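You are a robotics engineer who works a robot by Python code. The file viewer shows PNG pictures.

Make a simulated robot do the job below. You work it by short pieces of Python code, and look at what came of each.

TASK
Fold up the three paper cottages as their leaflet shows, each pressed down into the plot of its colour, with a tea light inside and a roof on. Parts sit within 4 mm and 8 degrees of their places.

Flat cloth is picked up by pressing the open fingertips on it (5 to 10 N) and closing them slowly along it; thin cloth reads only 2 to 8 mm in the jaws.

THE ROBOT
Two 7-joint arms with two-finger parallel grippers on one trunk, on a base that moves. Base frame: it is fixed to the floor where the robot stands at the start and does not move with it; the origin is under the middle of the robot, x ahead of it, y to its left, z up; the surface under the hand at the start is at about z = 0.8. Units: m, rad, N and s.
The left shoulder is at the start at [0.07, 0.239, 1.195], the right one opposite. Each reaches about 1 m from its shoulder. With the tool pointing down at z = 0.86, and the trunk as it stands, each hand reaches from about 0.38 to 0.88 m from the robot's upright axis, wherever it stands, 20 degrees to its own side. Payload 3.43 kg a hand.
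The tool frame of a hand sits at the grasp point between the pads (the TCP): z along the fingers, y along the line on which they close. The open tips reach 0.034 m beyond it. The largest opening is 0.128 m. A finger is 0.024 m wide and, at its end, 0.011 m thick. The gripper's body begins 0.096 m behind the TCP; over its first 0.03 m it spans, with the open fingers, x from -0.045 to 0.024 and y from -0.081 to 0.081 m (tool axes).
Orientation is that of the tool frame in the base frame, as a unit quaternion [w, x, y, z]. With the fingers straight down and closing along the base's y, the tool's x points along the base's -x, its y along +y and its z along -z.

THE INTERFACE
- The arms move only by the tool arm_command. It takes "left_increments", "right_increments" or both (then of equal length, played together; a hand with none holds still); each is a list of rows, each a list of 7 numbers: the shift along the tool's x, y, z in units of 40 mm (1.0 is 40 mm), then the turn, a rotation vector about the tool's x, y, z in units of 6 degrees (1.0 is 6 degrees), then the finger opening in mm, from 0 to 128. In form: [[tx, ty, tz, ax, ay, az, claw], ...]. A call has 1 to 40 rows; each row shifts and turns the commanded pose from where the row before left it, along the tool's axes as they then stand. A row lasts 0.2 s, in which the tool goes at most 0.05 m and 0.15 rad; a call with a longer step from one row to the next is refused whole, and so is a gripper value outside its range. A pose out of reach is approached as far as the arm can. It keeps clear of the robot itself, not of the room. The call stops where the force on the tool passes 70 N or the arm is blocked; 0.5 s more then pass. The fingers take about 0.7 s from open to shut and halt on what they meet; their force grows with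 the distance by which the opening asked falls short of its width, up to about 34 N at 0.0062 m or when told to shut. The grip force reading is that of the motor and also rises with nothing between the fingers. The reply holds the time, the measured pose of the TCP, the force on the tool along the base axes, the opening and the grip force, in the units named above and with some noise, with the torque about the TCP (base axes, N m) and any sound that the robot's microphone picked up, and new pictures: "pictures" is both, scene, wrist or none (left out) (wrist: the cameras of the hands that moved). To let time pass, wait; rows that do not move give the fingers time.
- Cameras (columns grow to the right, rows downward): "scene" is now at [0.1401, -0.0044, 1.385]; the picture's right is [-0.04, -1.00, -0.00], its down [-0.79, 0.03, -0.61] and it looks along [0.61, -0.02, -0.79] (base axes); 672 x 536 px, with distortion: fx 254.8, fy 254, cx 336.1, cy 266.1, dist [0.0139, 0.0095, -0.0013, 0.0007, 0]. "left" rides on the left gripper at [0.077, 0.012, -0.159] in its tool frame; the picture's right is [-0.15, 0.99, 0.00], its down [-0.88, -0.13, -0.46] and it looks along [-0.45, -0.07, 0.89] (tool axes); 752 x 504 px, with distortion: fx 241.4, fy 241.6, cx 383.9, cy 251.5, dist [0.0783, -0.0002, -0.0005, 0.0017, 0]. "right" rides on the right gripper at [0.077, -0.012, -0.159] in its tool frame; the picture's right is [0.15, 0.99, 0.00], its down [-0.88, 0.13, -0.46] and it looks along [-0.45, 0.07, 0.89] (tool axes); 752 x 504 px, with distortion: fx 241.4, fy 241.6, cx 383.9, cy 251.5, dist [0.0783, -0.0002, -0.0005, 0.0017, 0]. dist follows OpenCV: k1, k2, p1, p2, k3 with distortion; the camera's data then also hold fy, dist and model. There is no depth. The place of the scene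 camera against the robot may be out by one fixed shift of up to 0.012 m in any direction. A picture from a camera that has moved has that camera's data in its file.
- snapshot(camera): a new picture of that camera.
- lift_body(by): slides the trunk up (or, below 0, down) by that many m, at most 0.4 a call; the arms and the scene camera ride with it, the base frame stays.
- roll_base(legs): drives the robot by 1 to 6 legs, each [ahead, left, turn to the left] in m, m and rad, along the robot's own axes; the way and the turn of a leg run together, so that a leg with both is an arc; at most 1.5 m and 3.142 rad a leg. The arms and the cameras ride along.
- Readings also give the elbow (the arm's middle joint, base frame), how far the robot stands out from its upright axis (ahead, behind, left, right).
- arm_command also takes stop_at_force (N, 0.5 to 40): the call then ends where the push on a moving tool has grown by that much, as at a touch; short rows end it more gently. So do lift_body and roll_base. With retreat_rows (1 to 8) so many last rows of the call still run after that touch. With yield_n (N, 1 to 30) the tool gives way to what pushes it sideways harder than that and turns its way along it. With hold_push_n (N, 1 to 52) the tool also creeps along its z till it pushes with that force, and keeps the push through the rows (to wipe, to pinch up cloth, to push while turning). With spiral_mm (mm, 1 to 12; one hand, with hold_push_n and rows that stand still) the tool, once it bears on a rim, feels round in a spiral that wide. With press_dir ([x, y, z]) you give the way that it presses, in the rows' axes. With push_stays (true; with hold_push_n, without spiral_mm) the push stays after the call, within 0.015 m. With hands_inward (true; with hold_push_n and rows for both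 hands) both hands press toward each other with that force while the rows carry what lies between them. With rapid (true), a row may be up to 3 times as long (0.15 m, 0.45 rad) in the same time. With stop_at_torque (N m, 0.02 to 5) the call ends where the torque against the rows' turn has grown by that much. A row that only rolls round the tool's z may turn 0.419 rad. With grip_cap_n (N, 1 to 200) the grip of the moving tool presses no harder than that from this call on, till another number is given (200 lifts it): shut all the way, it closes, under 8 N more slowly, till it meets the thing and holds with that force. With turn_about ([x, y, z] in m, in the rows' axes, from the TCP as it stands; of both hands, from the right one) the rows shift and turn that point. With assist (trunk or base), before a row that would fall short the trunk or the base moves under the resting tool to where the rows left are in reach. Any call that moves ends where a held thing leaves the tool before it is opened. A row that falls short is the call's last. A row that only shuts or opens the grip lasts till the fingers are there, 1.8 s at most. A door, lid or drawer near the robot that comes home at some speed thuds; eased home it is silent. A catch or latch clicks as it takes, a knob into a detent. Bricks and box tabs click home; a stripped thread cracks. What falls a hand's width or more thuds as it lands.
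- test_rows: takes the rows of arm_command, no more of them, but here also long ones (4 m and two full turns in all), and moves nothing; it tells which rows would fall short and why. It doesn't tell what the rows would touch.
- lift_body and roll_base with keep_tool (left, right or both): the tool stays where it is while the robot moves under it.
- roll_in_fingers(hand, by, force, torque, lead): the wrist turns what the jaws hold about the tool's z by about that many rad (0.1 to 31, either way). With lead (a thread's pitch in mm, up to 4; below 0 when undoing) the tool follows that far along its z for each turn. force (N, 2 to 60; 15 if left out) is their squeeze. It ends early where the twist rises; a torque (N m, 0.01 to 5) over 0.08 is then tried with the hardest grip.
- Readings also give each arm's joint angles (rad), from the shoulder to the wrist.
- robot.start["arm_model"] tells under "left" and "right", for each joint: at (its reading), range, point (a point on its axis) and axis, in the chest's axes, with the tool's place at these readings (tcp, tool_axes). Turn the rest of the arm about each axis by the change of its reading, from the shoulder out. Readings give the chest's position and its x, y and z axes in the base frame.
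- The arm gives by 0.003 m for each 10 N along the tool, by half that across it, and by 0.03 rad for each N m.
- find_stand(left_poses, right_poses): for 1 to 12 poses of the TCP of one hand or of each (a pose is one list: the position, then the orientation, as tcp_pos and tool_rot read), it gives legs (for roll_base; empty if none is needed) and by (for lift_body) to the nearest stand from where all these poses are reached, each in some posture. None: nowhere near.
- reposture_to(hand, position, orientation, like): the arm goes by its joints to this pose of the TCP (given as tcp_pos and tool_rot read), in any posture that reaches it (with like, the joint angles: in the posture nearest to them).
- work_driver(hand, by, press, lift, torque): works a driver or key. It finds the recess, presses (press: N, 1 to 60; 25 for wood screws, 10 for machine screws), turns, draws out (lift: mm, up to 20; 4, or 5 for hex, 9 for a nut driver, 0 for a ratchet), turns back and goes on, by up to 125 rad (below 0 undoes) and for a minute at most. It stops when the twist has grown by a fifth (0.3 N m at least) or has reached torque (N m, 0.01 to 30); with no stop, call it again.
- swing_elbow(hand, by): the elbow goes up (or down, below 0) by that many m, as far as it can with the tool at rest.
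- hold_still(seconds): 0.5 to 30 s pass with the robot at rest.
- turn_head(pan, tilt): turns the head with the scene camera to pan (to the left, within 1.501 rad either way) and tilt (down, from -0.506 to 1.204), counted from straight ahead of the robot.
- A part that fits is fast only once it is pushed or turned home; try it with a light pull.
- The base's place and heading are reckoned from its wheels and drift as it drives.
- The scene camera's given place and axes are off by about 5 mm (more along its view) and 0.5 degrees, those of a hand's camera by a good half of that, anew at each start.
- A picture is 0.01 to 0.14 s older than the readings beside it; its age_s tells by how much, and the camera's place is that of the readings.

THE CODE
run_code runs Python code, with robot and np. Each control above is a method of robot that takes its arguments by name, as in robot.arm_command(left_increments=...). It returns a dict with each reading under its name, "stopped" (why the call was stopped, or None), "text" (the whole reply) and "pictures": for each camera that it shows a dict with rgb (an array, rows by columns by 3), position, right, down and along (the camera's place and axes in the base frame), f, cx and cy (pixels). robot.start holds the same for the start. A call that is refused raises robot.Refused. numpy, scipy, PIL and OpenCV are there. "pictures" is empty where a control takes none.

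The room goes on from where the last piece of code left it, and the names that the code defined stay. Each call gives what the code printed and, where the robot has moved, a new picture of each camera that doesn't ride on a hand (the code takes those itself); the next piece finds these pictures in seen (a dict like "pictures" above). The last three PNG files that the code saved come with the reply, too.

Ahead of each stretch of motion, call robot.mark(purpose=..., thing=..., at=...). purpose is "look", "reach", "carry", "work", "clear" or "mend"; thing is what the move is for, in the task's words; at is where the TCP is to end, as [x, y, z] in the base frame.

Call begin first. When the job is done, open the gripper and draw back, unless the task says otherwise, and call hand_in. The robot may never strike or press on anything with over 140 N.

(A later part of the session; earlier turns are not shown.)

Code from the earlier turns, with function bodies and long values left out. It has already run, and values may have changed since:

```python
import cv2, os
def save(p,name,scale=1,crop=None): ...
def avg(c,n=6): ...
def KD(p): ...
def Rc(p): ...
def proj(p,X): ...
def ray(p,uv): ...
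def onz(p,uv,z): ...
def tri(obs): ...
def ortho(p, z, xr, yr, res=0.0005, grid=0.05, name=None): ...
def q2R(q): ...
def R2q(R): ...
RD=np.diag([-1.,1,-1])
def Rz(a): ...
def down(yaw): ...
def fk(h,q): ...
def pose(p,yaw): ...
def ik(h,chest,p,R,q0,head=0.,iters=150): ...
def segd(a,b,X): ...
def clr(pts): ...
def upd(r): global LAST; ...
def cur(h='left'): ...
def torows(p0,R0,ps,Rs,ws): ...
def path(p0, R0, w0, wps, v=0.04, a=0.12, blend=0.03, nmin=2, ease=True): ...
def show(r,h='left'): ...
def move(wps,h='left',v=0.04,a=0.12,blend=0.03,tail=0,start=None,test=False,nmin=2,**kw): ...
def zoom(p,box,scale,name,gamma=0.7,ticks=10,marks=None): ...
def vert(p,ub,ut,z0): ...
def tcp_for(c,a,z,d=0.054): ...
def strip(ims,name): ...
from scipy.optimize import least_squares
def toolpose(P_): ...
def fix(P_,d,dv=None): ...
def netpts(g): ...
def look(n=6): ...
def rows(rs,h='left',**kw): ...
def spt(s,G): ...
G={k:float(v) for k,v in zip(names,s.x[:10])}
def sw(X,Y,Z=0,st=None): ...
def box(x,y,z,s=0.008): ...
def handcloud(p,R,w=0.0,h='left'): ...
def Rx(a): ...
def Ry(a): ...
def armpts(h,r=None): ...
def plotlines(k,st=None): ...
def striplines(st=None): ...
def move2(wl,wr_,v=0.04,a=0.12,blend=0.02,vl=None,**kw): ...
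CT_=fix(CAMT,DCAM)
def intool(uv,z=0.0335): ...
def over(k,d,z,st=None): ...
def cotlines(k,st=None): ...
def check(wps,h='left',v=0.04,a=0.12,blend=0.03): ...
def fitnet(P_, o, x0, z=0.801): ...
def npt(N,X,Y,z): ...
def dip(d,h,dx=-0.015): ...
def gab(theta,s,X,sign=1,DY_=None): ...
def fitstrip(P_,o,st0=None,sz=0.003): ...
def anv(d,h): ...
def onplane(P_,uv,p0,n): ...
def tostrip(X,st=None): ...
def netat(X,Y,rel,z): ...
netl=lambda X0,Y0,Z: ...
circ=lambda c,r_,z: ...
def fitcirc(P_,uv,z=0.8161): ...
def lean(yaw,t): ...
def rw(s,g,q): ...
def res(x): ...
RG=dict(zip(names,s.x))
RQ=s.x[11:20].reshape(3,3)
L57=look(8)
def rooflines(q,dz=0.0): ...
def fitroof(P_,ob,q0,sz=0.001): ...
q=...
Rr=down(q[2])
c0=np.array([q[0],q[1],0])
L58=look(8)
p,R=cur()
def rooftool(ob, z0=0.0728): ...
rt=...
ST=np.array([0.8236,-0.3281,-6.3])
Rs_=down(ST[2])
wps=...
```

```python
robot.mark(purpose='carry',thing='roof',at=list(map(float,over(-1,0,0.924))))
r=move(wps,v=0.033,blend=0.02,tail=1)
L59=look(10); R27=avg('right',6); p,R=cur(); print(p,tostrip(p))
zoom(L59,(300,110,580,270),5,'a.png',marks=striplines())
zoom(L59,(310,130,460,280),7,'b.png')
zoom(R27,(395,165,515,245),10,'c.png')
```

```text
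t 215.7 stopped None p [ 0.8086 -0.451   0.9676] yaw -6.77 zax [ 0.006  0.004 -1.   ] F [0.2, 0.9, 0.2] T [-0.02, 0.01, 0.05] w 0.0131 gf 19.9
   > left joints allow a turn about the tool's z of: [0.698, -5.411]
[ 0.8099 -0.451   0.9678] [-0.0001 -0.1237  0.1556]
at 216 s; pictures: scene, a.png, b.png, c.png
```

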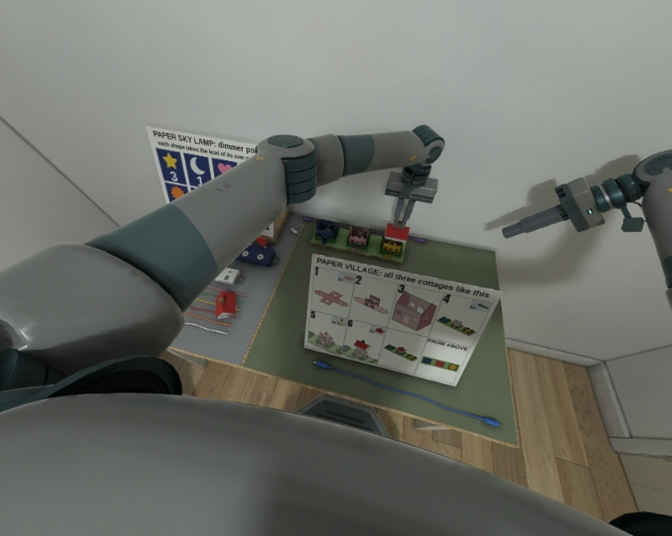

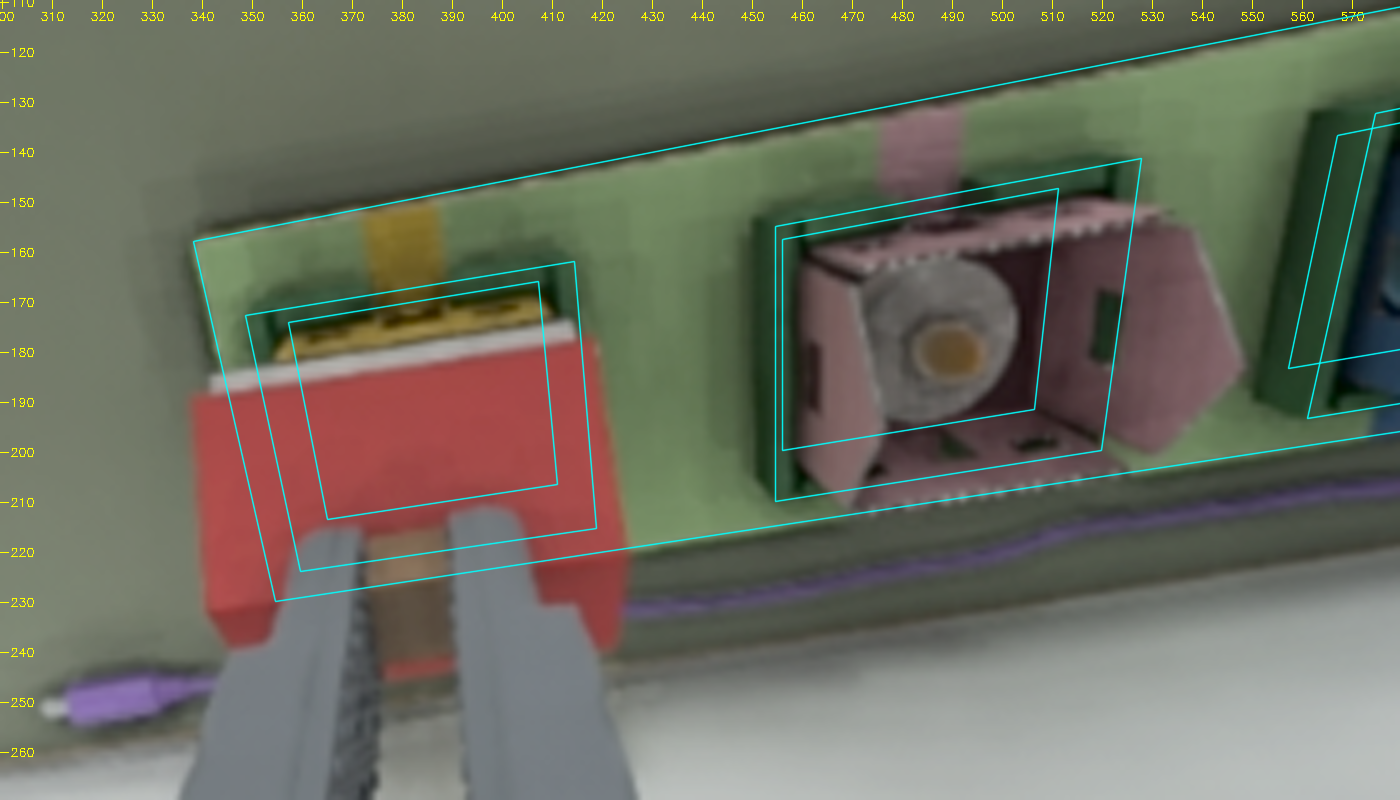

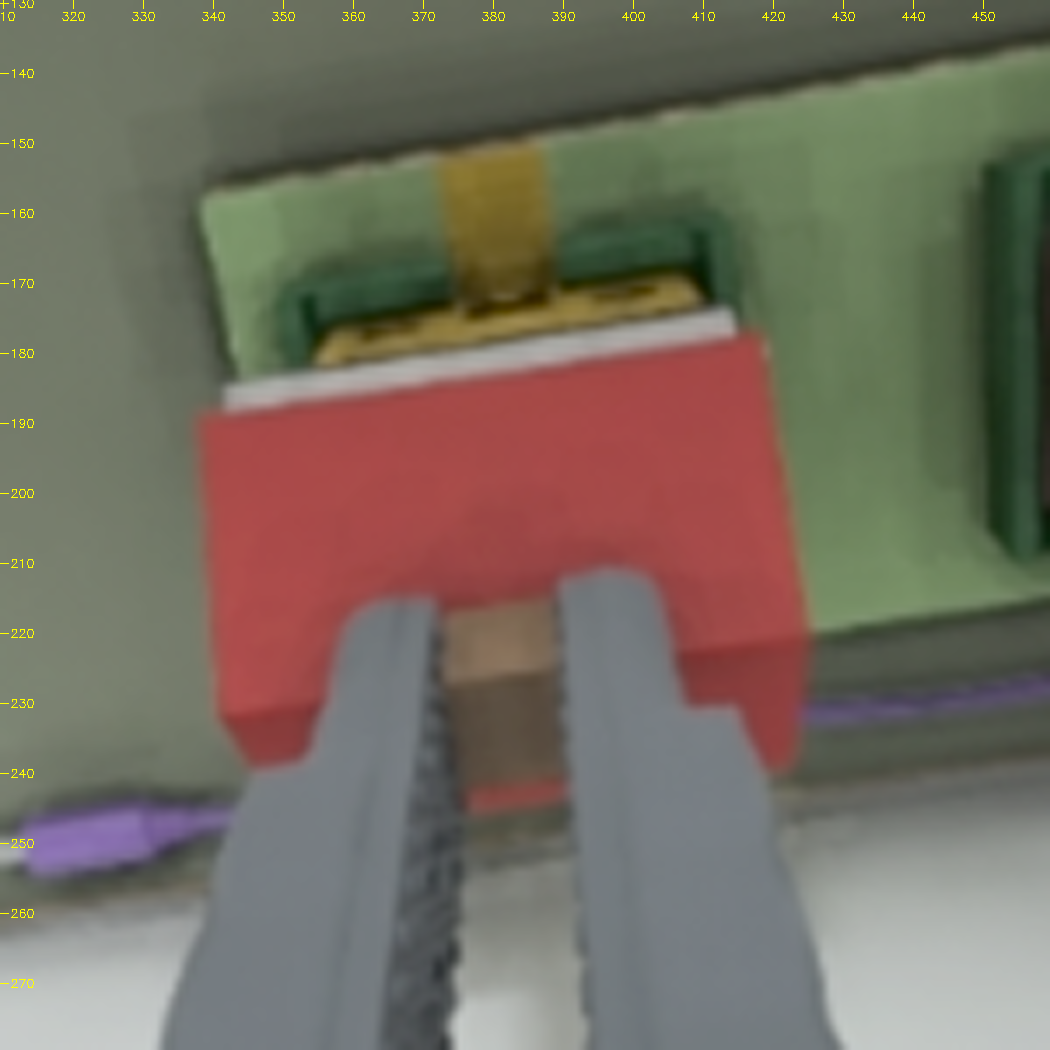

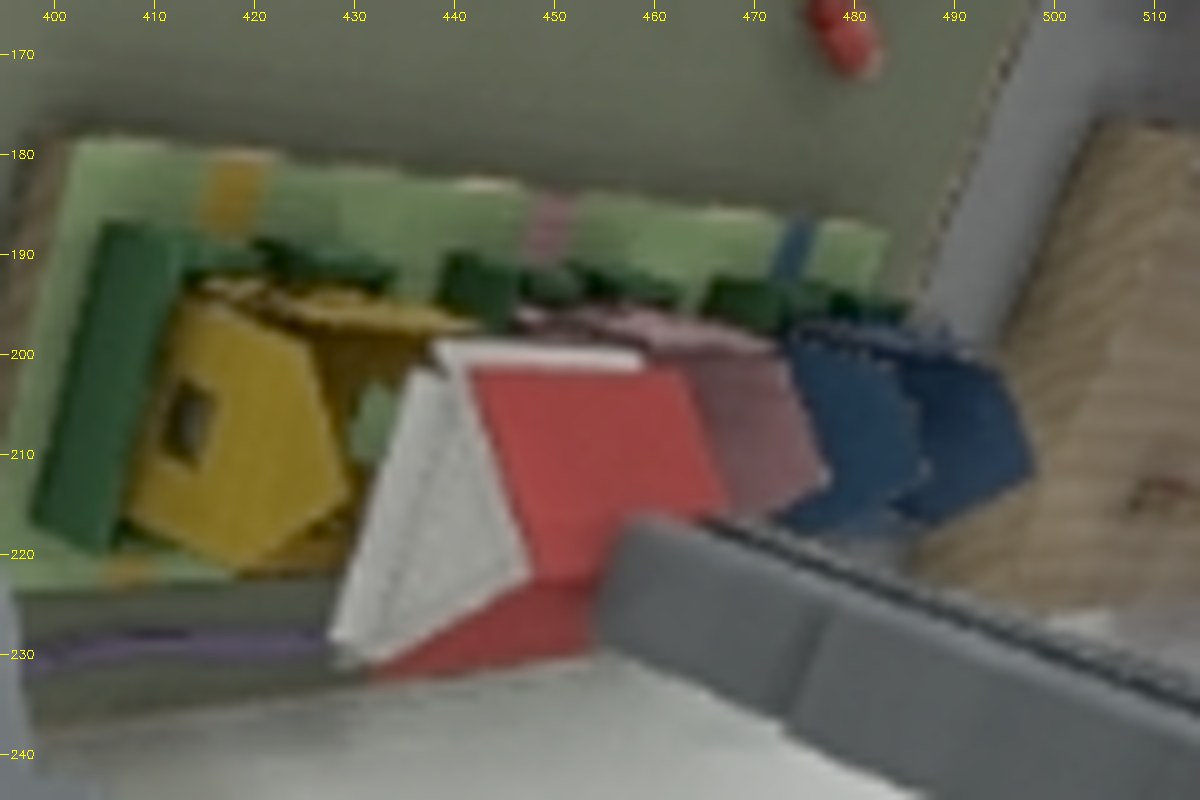

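```python
o={'-SX,-SY,0':(338,158),'-SX,-P-g,0':(372.3,152),'-SX,-P+g,0':(387.3,149.5),'-ox,-P-oy,H':(349,172),'-ox,-P+oy,H':(414,162),'-SX,-g,0':(475.3,133.3),'-SX,g,0':(492.7,130),'-ox,-oy,0':(450,153.5),'ox,-oy,H':(455,210.3),'-ox,P-oy,0':(562,131.5)}
x=fitstrip(L59,o,sz=0.001); STy=np.array(x[:3])
p,R=cur(); base=p+R@rt[:3]; print('roof base',tostrip(base,STy)-[0,-G['P'],x[3]])
tg=sw(-0.0005,-G['P'],0,STy); tg[2]=0.8867+0.002
Ry_=down(STy[2]); tg=tg-Ry_@rt[:3]
a_=tg+[0,0,0.004]
r=move([(a_,Ry_,0),(tg,Ry_,0)],v=0.003,blend=0.001,tail=2,stop_at_force=3)
L60=look(10); R28=avg('right',6); p,R=cur(); print(p,tostrip(p+R@rt[:3],STy)-[0,-G['P'],0])
zoom(L60,(310,130,520,230),7,'b.png')
zoom(R28,(395,165,515,245),10,'c.png')
```

```text
strip [ 0.8235 -0.328  -6.2681  0.0001] cost 3.7 21
roof base [-0.0001 -0.0037  0.083 ]
t 217.9 stopped None p [ 0.8091 -0.4455  0.9639] yaw -6.31 zax [-0.002 -0.002 -1.   ] F [-0.4, -0.6, 0.2] T [0.03, -0.01, 0.0] w 0.0131 gf 19.5
   > left joints allow a turn about the tool's z of: [0.698, -5.411]
[ 0.8109 -0.4453  0.9625] [-0.0002  0.0015  0.0778]
at 218 s; pictures: scene, b.png, c.png
```

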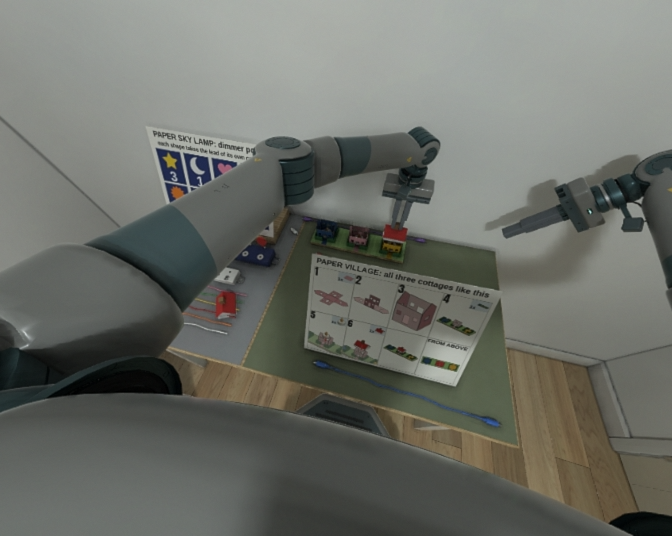

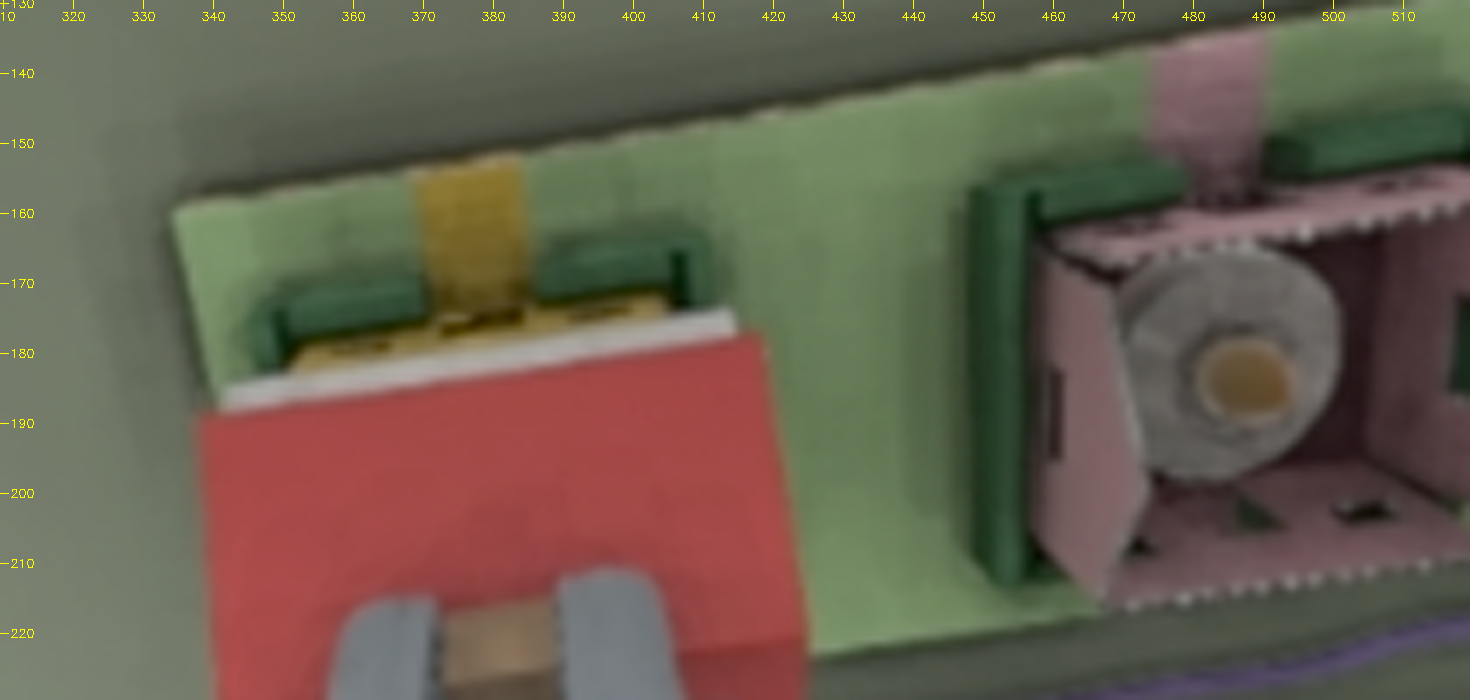

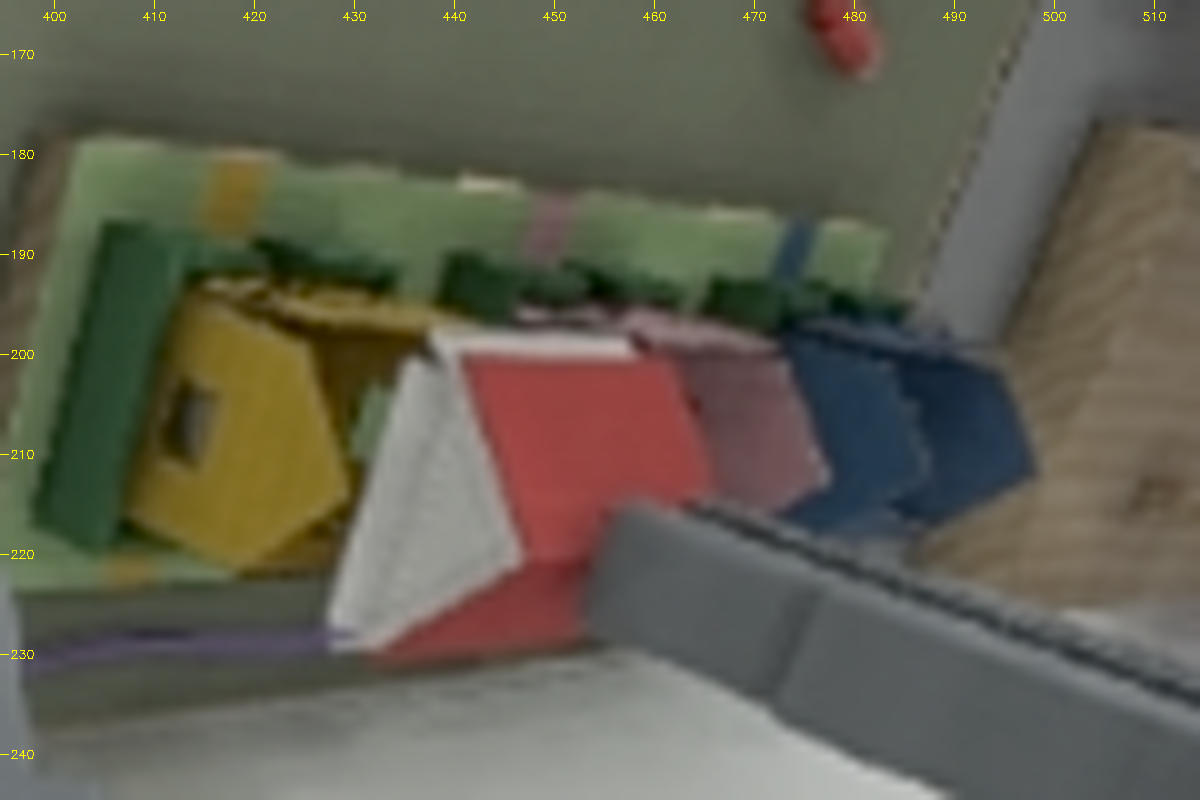

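```python
o={'-SX,-SY,0':(334,160),'-SX,-P-g,0':(368.7,154.3),'-SX,-P+g,0':(384,151.7),'-ox,-P-oy,H':(345.3,174.5),'-ox,-P+oy,H':(411,164.3),'-SX,-g,0':(473.3,136.3),'-SX,g,0':(490.7,133.3),'-ox,-oy,0':(447.7,156.5),'ox,-oy,H':(452.7,213.7)}
x=fitstrip(L60,o,sz=0.001); STy2=np.array(x[:3])
rt=rooftool({'-a,-b,he':(337.7,188.7),'-a,b,he':(418.5,177),'0,b,hr':(425,220.3),'0,-b,hr':(340.7,232),'-sa,-sb,h0':(341.3,185),'-sa,sb,h0':(413.9,173.7)})
p,R=cur(); print('roof base',tostrip(p+R@rt[:3],STy2)-[0,-G['P'],x[3]], R[:,2])
```

```text
strip [ 0.824  -0.3277 -6.1772 -0.0002] cost 3.5 19
roof in tool [ 0.0005 -0.0001  0.0725  0.0333  0.1878  0.0446] 1.4
roof base [-0.001   0.0012  0.0779] [-0.0011 -0.0022 -1.    ]
at 218 s; pictures: none, as the robot has not moved
```

```python
robot.mark(purpose='carry',thing='roof',at=list(map(float,over(-1,0,0.924))))
rs=[[-0.0002/0.04,-0.0011/0.04,0.0008/0.04,0,0,0,0]]+[[0,0,0.0015/0.04,0,0,0,0]]*2+[[0,0,0.0025/0.04,0,0,0,0]]*12+[[0,0,0.0015/0.04,0,0,0,0]]*5+[[0,0,0,0,0,0,0]]*3
r=rows(rs,stop_at_force=4)
L61=look(10); R29=avg('right',6); p,R=cur(); print(p,tostrip(p+R@rt[:3],STy2)-[0,-G['P'],0])
zoom(L61,(300,130,520,280),6,'b.png')
zoom(R29,(395,165,515,245),10,'c.png')
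```

```text
t 222.7 stopped stopped in row 22 (left hand): the force on the tool changed by as much as was asked; the commanded pose now lies on the row's line, as far along as the tool got p [ 0.8091 -0.445   0.9257] yaw -6.31 zax [-0.002 -0.002 -1.   ] F [-0.6, 0.0, 1.1] T [-0.01, -0.05, -0.01] w 0.013 gf 20.0
   > left joints allow a turn about the tool's z of: [0.524, -5.411]
   > stopped in row 22 (left hand): the force on the tool changed by as much as was asked; the commanded pose now lies on the row's line, as far along as the tool got
[ 0.8098 -0.4471  0.924 ] [-0.0019 -0.0005  0.0393]
at 223 s; pictures: scene, b.png, c.png
```

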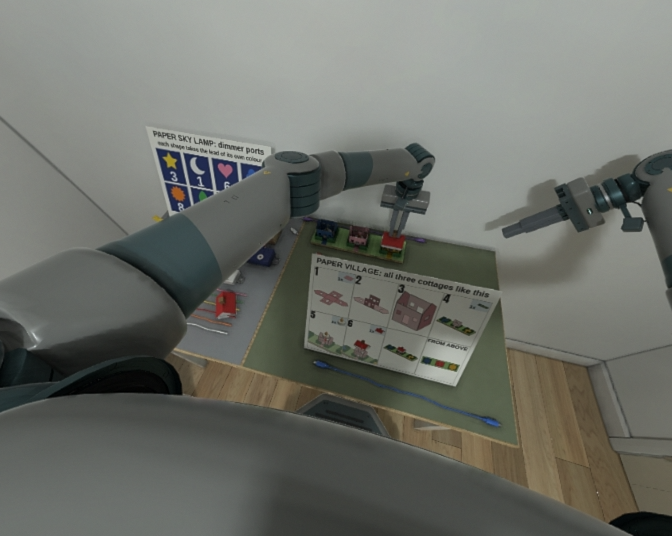

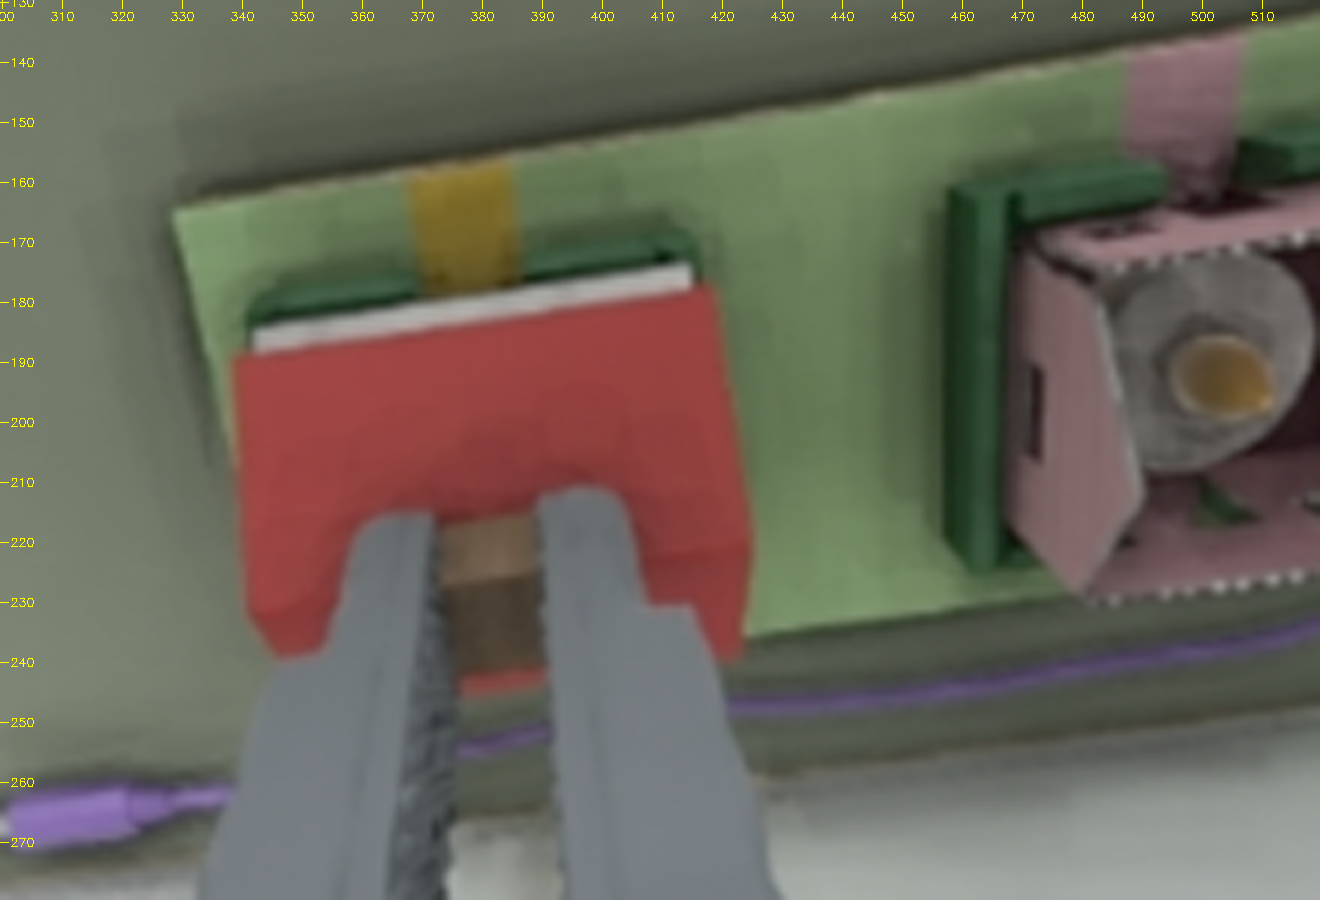

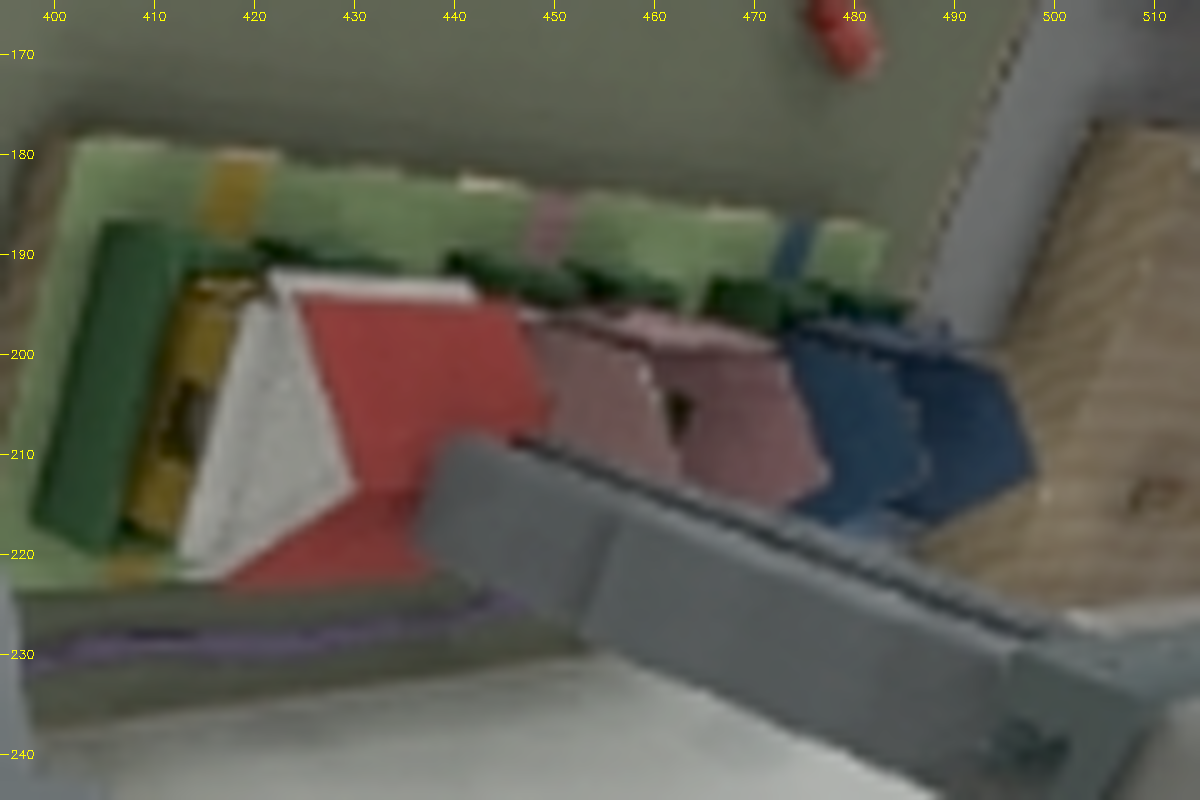

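```python
robot.mark(purpose='work',thing='roof',at=list(map(float,over(-1,0,0.923))))
r=rows([[0,0,0.0013/0.04,0,0,0,0]]*3+[[0,0,0,0,0,0,0]]*3,stop_at_force=12)
L62=look(10); R30=avg('right',6); p,R=cur(); print(p,tostrip(p+R@rt[:3],STy2)-[0,-G['P'],0])
zoom(L62,(300,130,520,280),6,'b.png')
zoom(R30,(395,165,515,245),10,'c.png')
```

```text
t 224.2 stopped None p [ 0.8099 -0.4464  0.9235] yaw -6.31 zax [ 0.002 -0.002 -1.   ] F [1.1, 0.2, 4.6] T [0.04, -0.03, 0.03] w 0.013 gf 19.5
   > left joints allow a turn about the tool's z of: [0.524, -5.411]
[ 0.8105 -0.4467  0.9244] [-0.0011 -0.0001  0.0397]
at 224 s; pictures: scene, b.png, c.png
```

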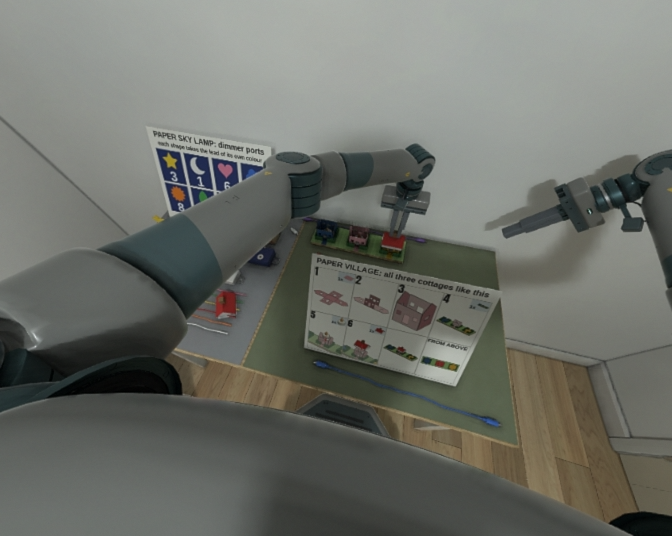

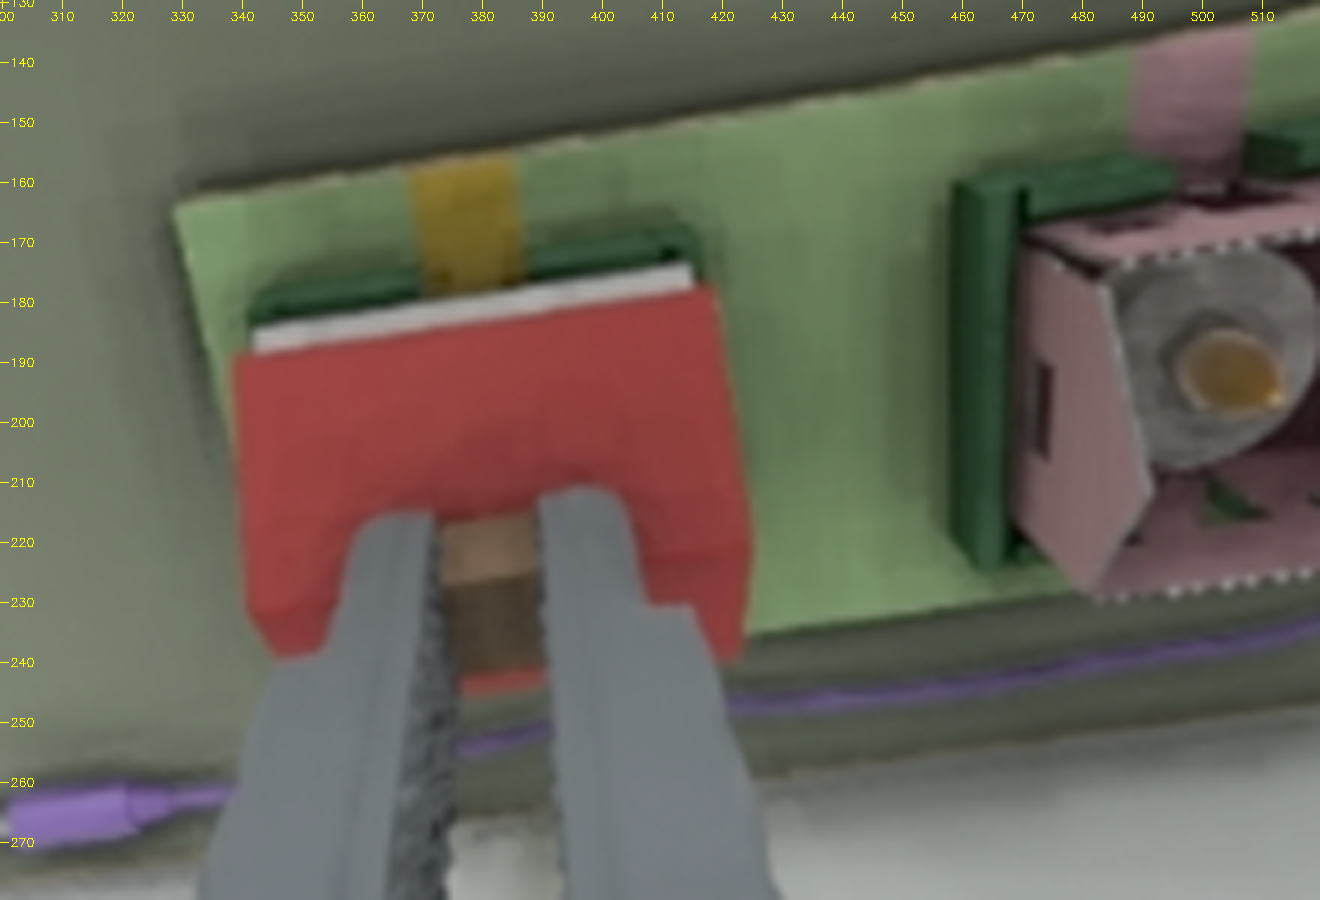

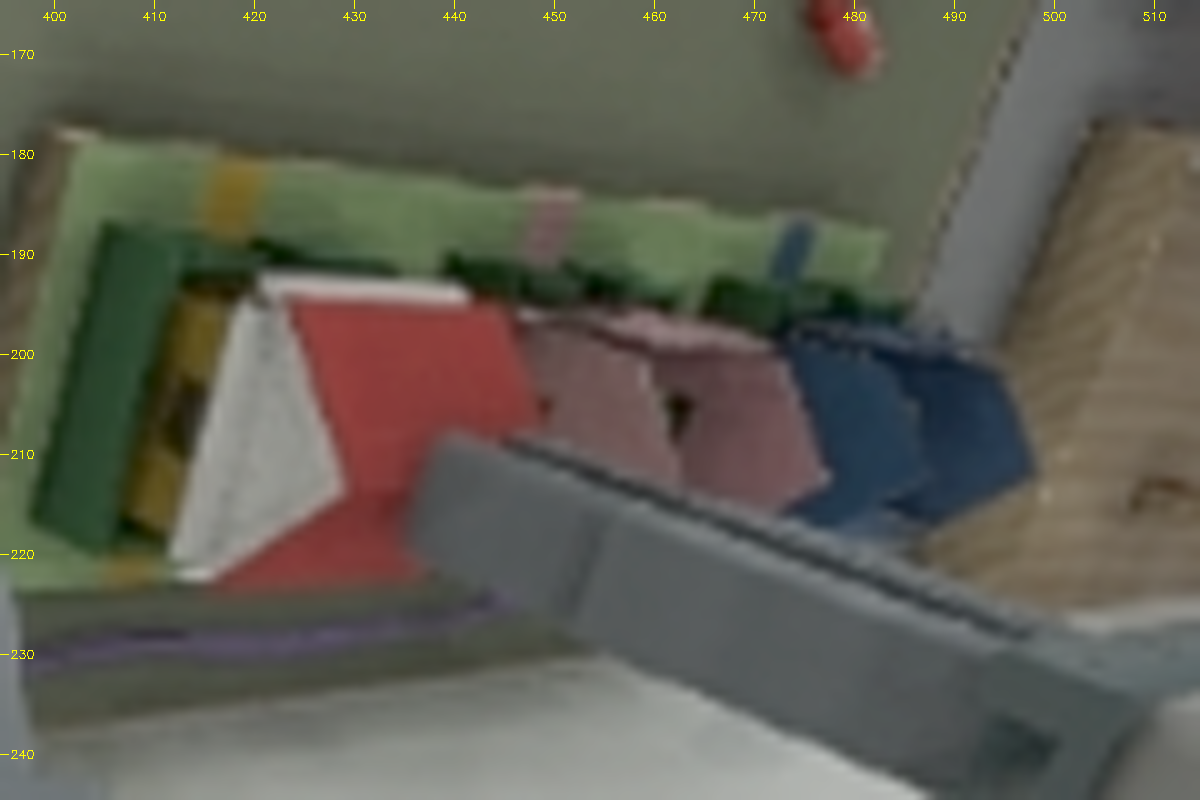

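```python
r=rows([[0,0,0.0015/0.04,0,0,0,0]]*2+[[0,0,0,0,0,0,0]]*3,stop_at_force=12)
L63=look(12); R31=avg('right',8); p,R=cur(); print(p,tostrip(p+R@rt[:3],STy2)-[0,-G['P'],0])
zoom(L63,(300,130,520,280),6,'b.png')
zoom(R31,(395,165,515,245),10,'c.png')
def shift(A,B,box):
    f=lambda P_:cv2.cvtColor(P_['rgb'][box[1]:box[3],box[0]:box[2]].astype(np.uint8),cv2.COLOR_RGB2GRAY).astype(np.float32)
    M=np.eye(2,3,dtype=np.float32); cv2.findTransformECC(f(A),f(B),M,cv2.MOTION_TRANSLATION,(3,100,1e-6),None,1); return M[:,2]
print(shift(R29,R30,(418,195,436,220)),shift(R30,R31,(418,195,436,220)))
```

```text
t 225.4 stopped None p [ 0.81   -0.4468  0.9228] yaw -6.31 zax [ 0.002 -0.002 -1.   ] F [1.5, 0.6, 9.8] T [0.09, -0.05, -0.01] w 0.013 gf 20.0
   > left joints allow a turn about the tool's z of: [0.524, -5.411]
[ 0.8102 -0.4471  0.9214] [-0.0013 -0.0006  0.0367]
[-0.9665  0.199 ] [-0.3608  0.2056]
at 225 s; pictures: scene, b.png, c.png
```

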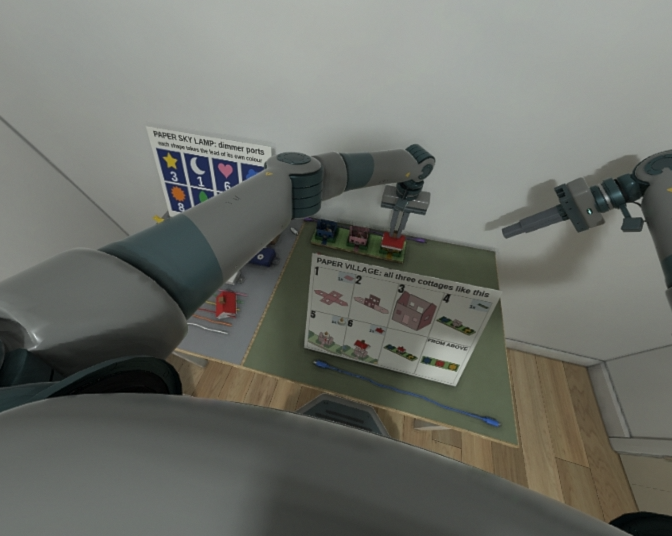

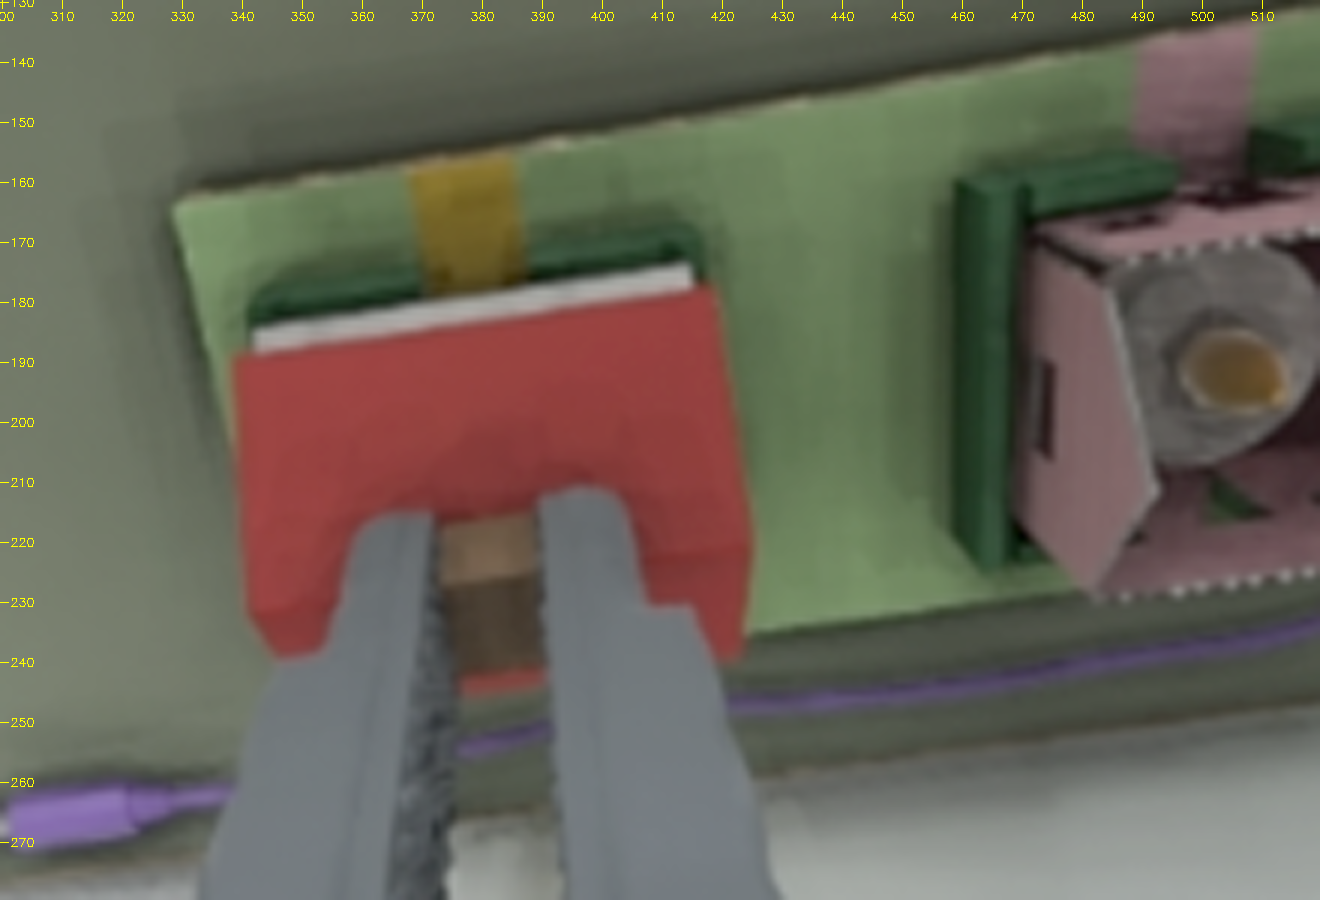

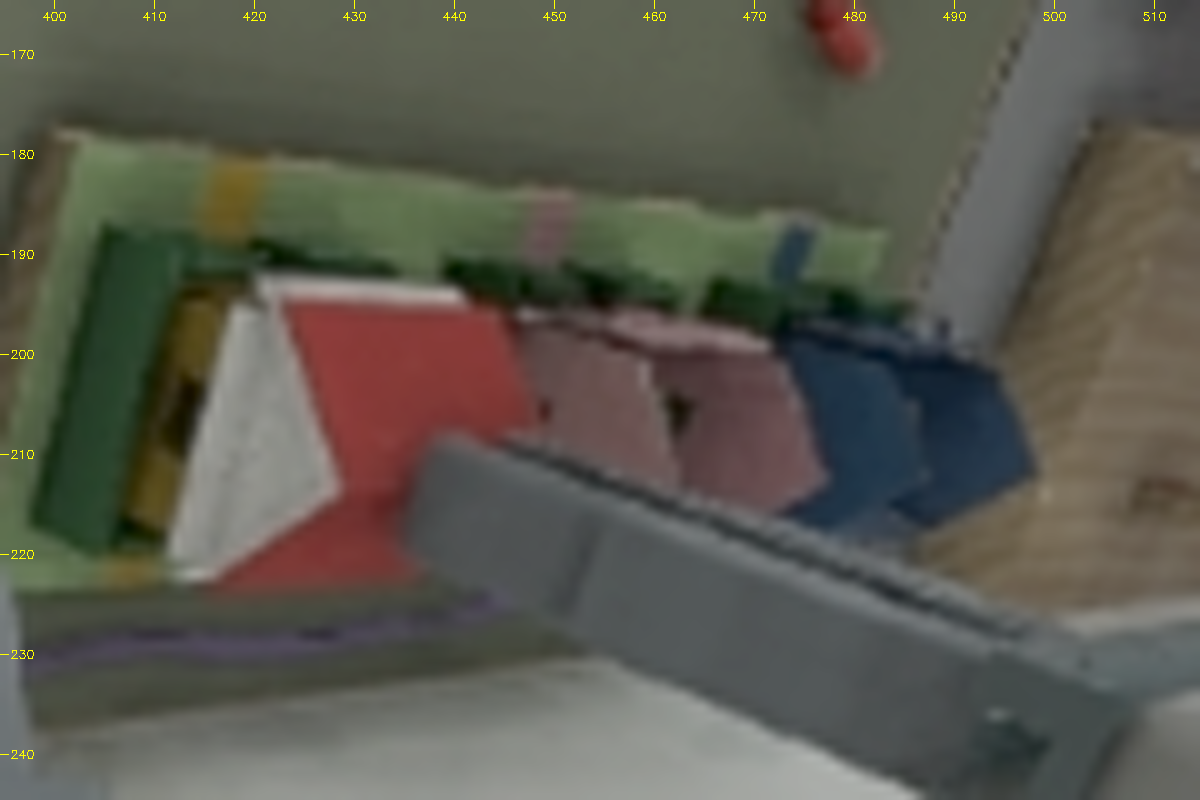

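```python
p,R=cur()
robot.mark(purpose='clear',thing='roof',at=list(map(float,p+[0,0,0.04])))
r=rows([[0,0,-0.005/0.04,0,0,0,0],[0,0,0,0,0,0,26]],grip_cap_n=200)
r=rows([[0,0,-d/0.04,0,0,0,26] for d in (0.005,0.012,0.015,0.008)])
L64=look(10); R32=avg('right',8); p,R=cur(); print(p)
zoom(L64,(310,130,460,260),7,'b.png')
zoom(R32,(395,165,515,245),10,'c.png')
q=RQ[1]; c1=np.array([q[0],q[1],0])
for yw in (q[2],q[2]+180):
    mid=lambda f:down(ST[2]+f*(yw-ST[2]))
    wps=[(np.array([0.765,-0.33,0.975]),mid(0.05),28),(np.array([0.70,-0.13,0.975]),mid(0.3),28),(np.array([0.56,0.0,0.955]),mid(0.8),30),(c1+[0.005,-0.005,0.925],mid(1),30),(c1+[0,0,0.90],mid(1),30),(c1+[0,0,0.8735],mid(1),30)]
    print(yw); check(wps,v=0.034,a=0.125,blend=0.02)
```

```text
t 226.1 stopped None p [ 0.8094 -0.4448  0.9225] yaw -6.31 zax [ 0.002 -0.    -1.   ] F [0.6, 0.3, -0.3] T [0.02, 0.02, 0.02] w 0.0258 gf 0.1
   > left joints allow a turn about the tool's z of: [0.524, -5.411]
t 227.4 stopped None p [ 0.8093 -0.4463  0.9622] yaw -6.31 zax [ 0.004 -0.    -1.   ] F [0.3, -0.1, 1.0] T [0.01, 0.0, 0.0] w 0.0258 gf 0.0
   > left joints allow a turn about the tool's z of: [0.698, -5.411]
[ 0.8103 -0.4471  0.9613]
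-67.87229480872503
min clearance: leaflet, poster, wall, other hand, arm axis-leaflet, arm axis-poster [0.076 0.121 0.045 0.189 0.193 0.263] ik err 0.0612 q [ 1.7   1.19 -2.54  2.1  -2.09  0.79 -2.97]
22 left hand would fall short: row 19 (row 19: joint 3, 7 at its end (1 is at the shoulder); short by 0.033 m and 0.087 rad; another posture of the arm reaches the last pose; with assist the robot looks for a place from which the rows are in reach)
112.12770519127497
min clearance: leaflet, poster, wall, other hand, arm axis-leaflet, arm axis-poster [0.084 0.149 0.045 0.189 0.193 0.262] ik err 0.0 q [ 0.9   1.34 -1.6   2.1  -2.09  1.09 -0.19]
26 every row is in reach
at 227 s; pictures: scene, b.png, c.png
```

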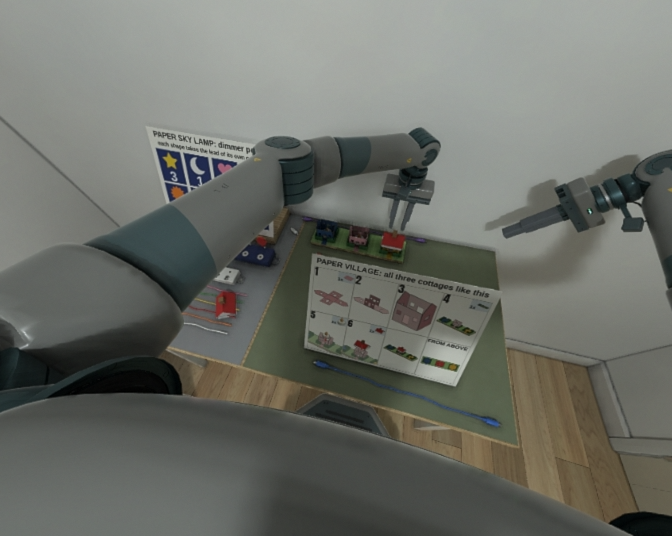

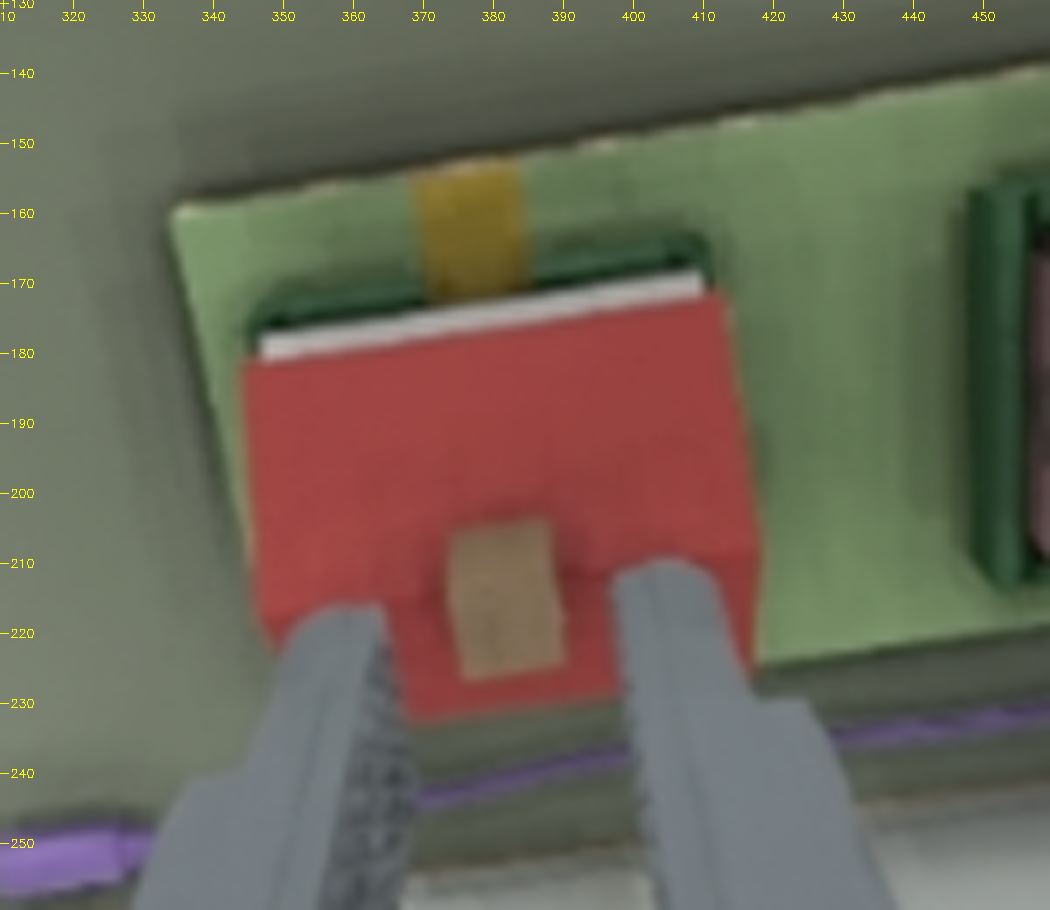

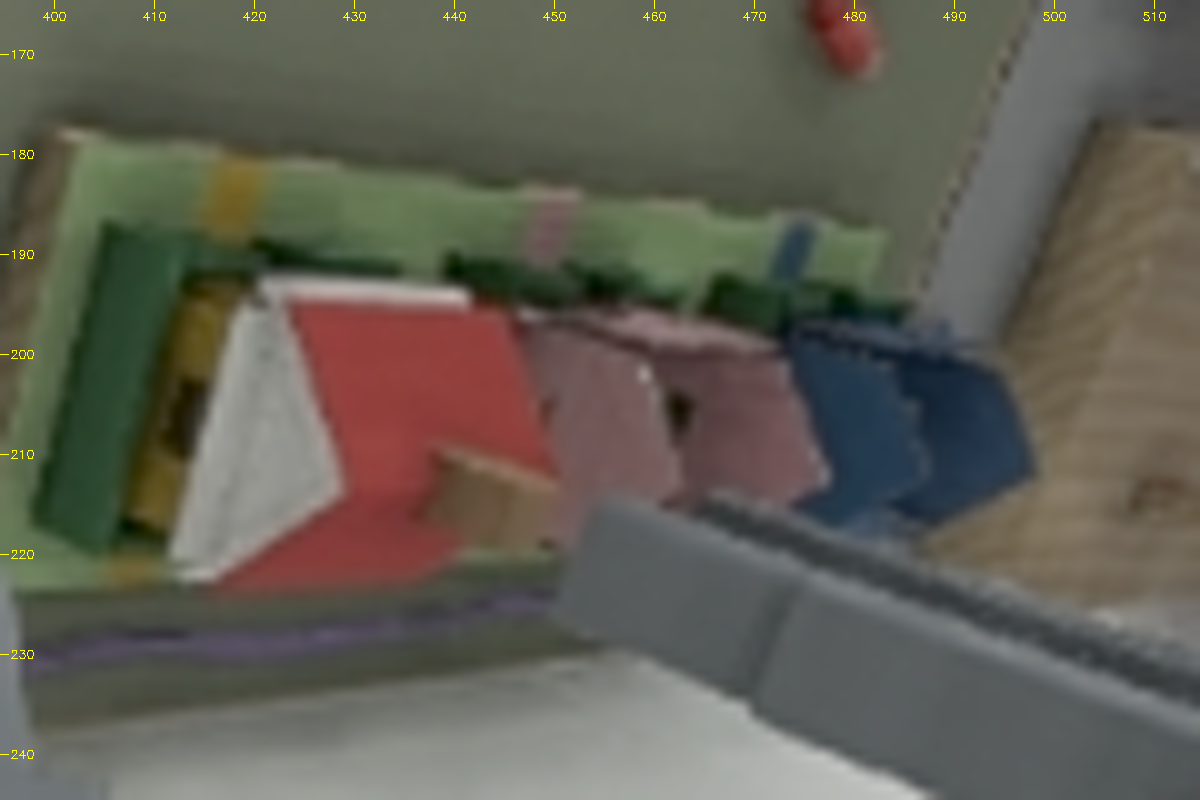

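```python
o={'-SX,-SY,0':(333.7,160.3),'-SX,-P-g,0':(368.5,154.5),'-SX,-P+g,0':(383.7,152),'-ox,-P-oy,H':(345,175),'-ox,-P+oy,H':(410.7,164.7),'-ox,-oy,0':(447.7,156.7),'ox,-oy,H':(452.7,214)}
x=fitstrip(L64,o,sz=0.001)
def roofon(P_,ob,k,x):
    c=sw(0,k*G['P'],0,x[:3])
    def res(y): return ((proj(P_,np.array([rw(s,RG,y[:3])+[0,0,y[3]] for s in ob]))-np.array(list(ob.values())))/0.5).ravel()
    s=least_squares(res,[c[0],c[1],x[2],0.05],x_scale=[1e-3,1e-3,1,1e-3],loss='soft_l1'); y=s.x
    print('roof off plot centre',(tostrip([y[0],y[1],0.8+y[3]],x[:3])-[0,k*G['P'],x[3]]).round(4),'turn',round(y[2]-x[2],2),'cost',round(s.cost,1))
roofon(L64,{'-a,-b,he':(344,181.5),'-a,b,he':(412.7,171.3),'0,b,hr':(418.3,208.3),'0,-b,hr':(346.3,218.3),'cx,cy,hc':(390.3,224.5),'cx,-cy,hc':(375.7,226.7),'-sa,-sb,h0':(347,177.7),'-sa,sb,h0':(409.3,168.3)},-1,x)
yw=q[2]+180; mid=lambda f:down(ST[2]+f*(yw-ST[2]))
wps=[(np.array([0.765,-0.33,0.975]),mid(0.15),28),(np.array([0.70,-0.13,0.975]),mid(0.45),28),(np.array([0.56,0.0,0.955]),mid(0.88),30),(c1+[0.005,-0.005,0.925],mid(1),30),(c1+[0,0,0.90],mid(1),30)]
check(wps,v=0.034,a=0.125,blend=0.02)
```

```text
strip [ 0.8246 -0.3294 -6.4393  0.0001] cost 2.6 15
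roof off plot centre [0.0001 0.0006 0.0378] turn -0.03 cost 1.3
min clearance: leaflet, poster, wall, other hand, arm axis-leaflet, arm axis-poster [0.08  0.143 0.046 0.189 0.193 0.262] ik err 0.0 q [ 0.93  1.37 -1.57  2.15 -2.05  1.14 -0.2 ]
23 every row is in reach
at 227 s; pictures: scene
```

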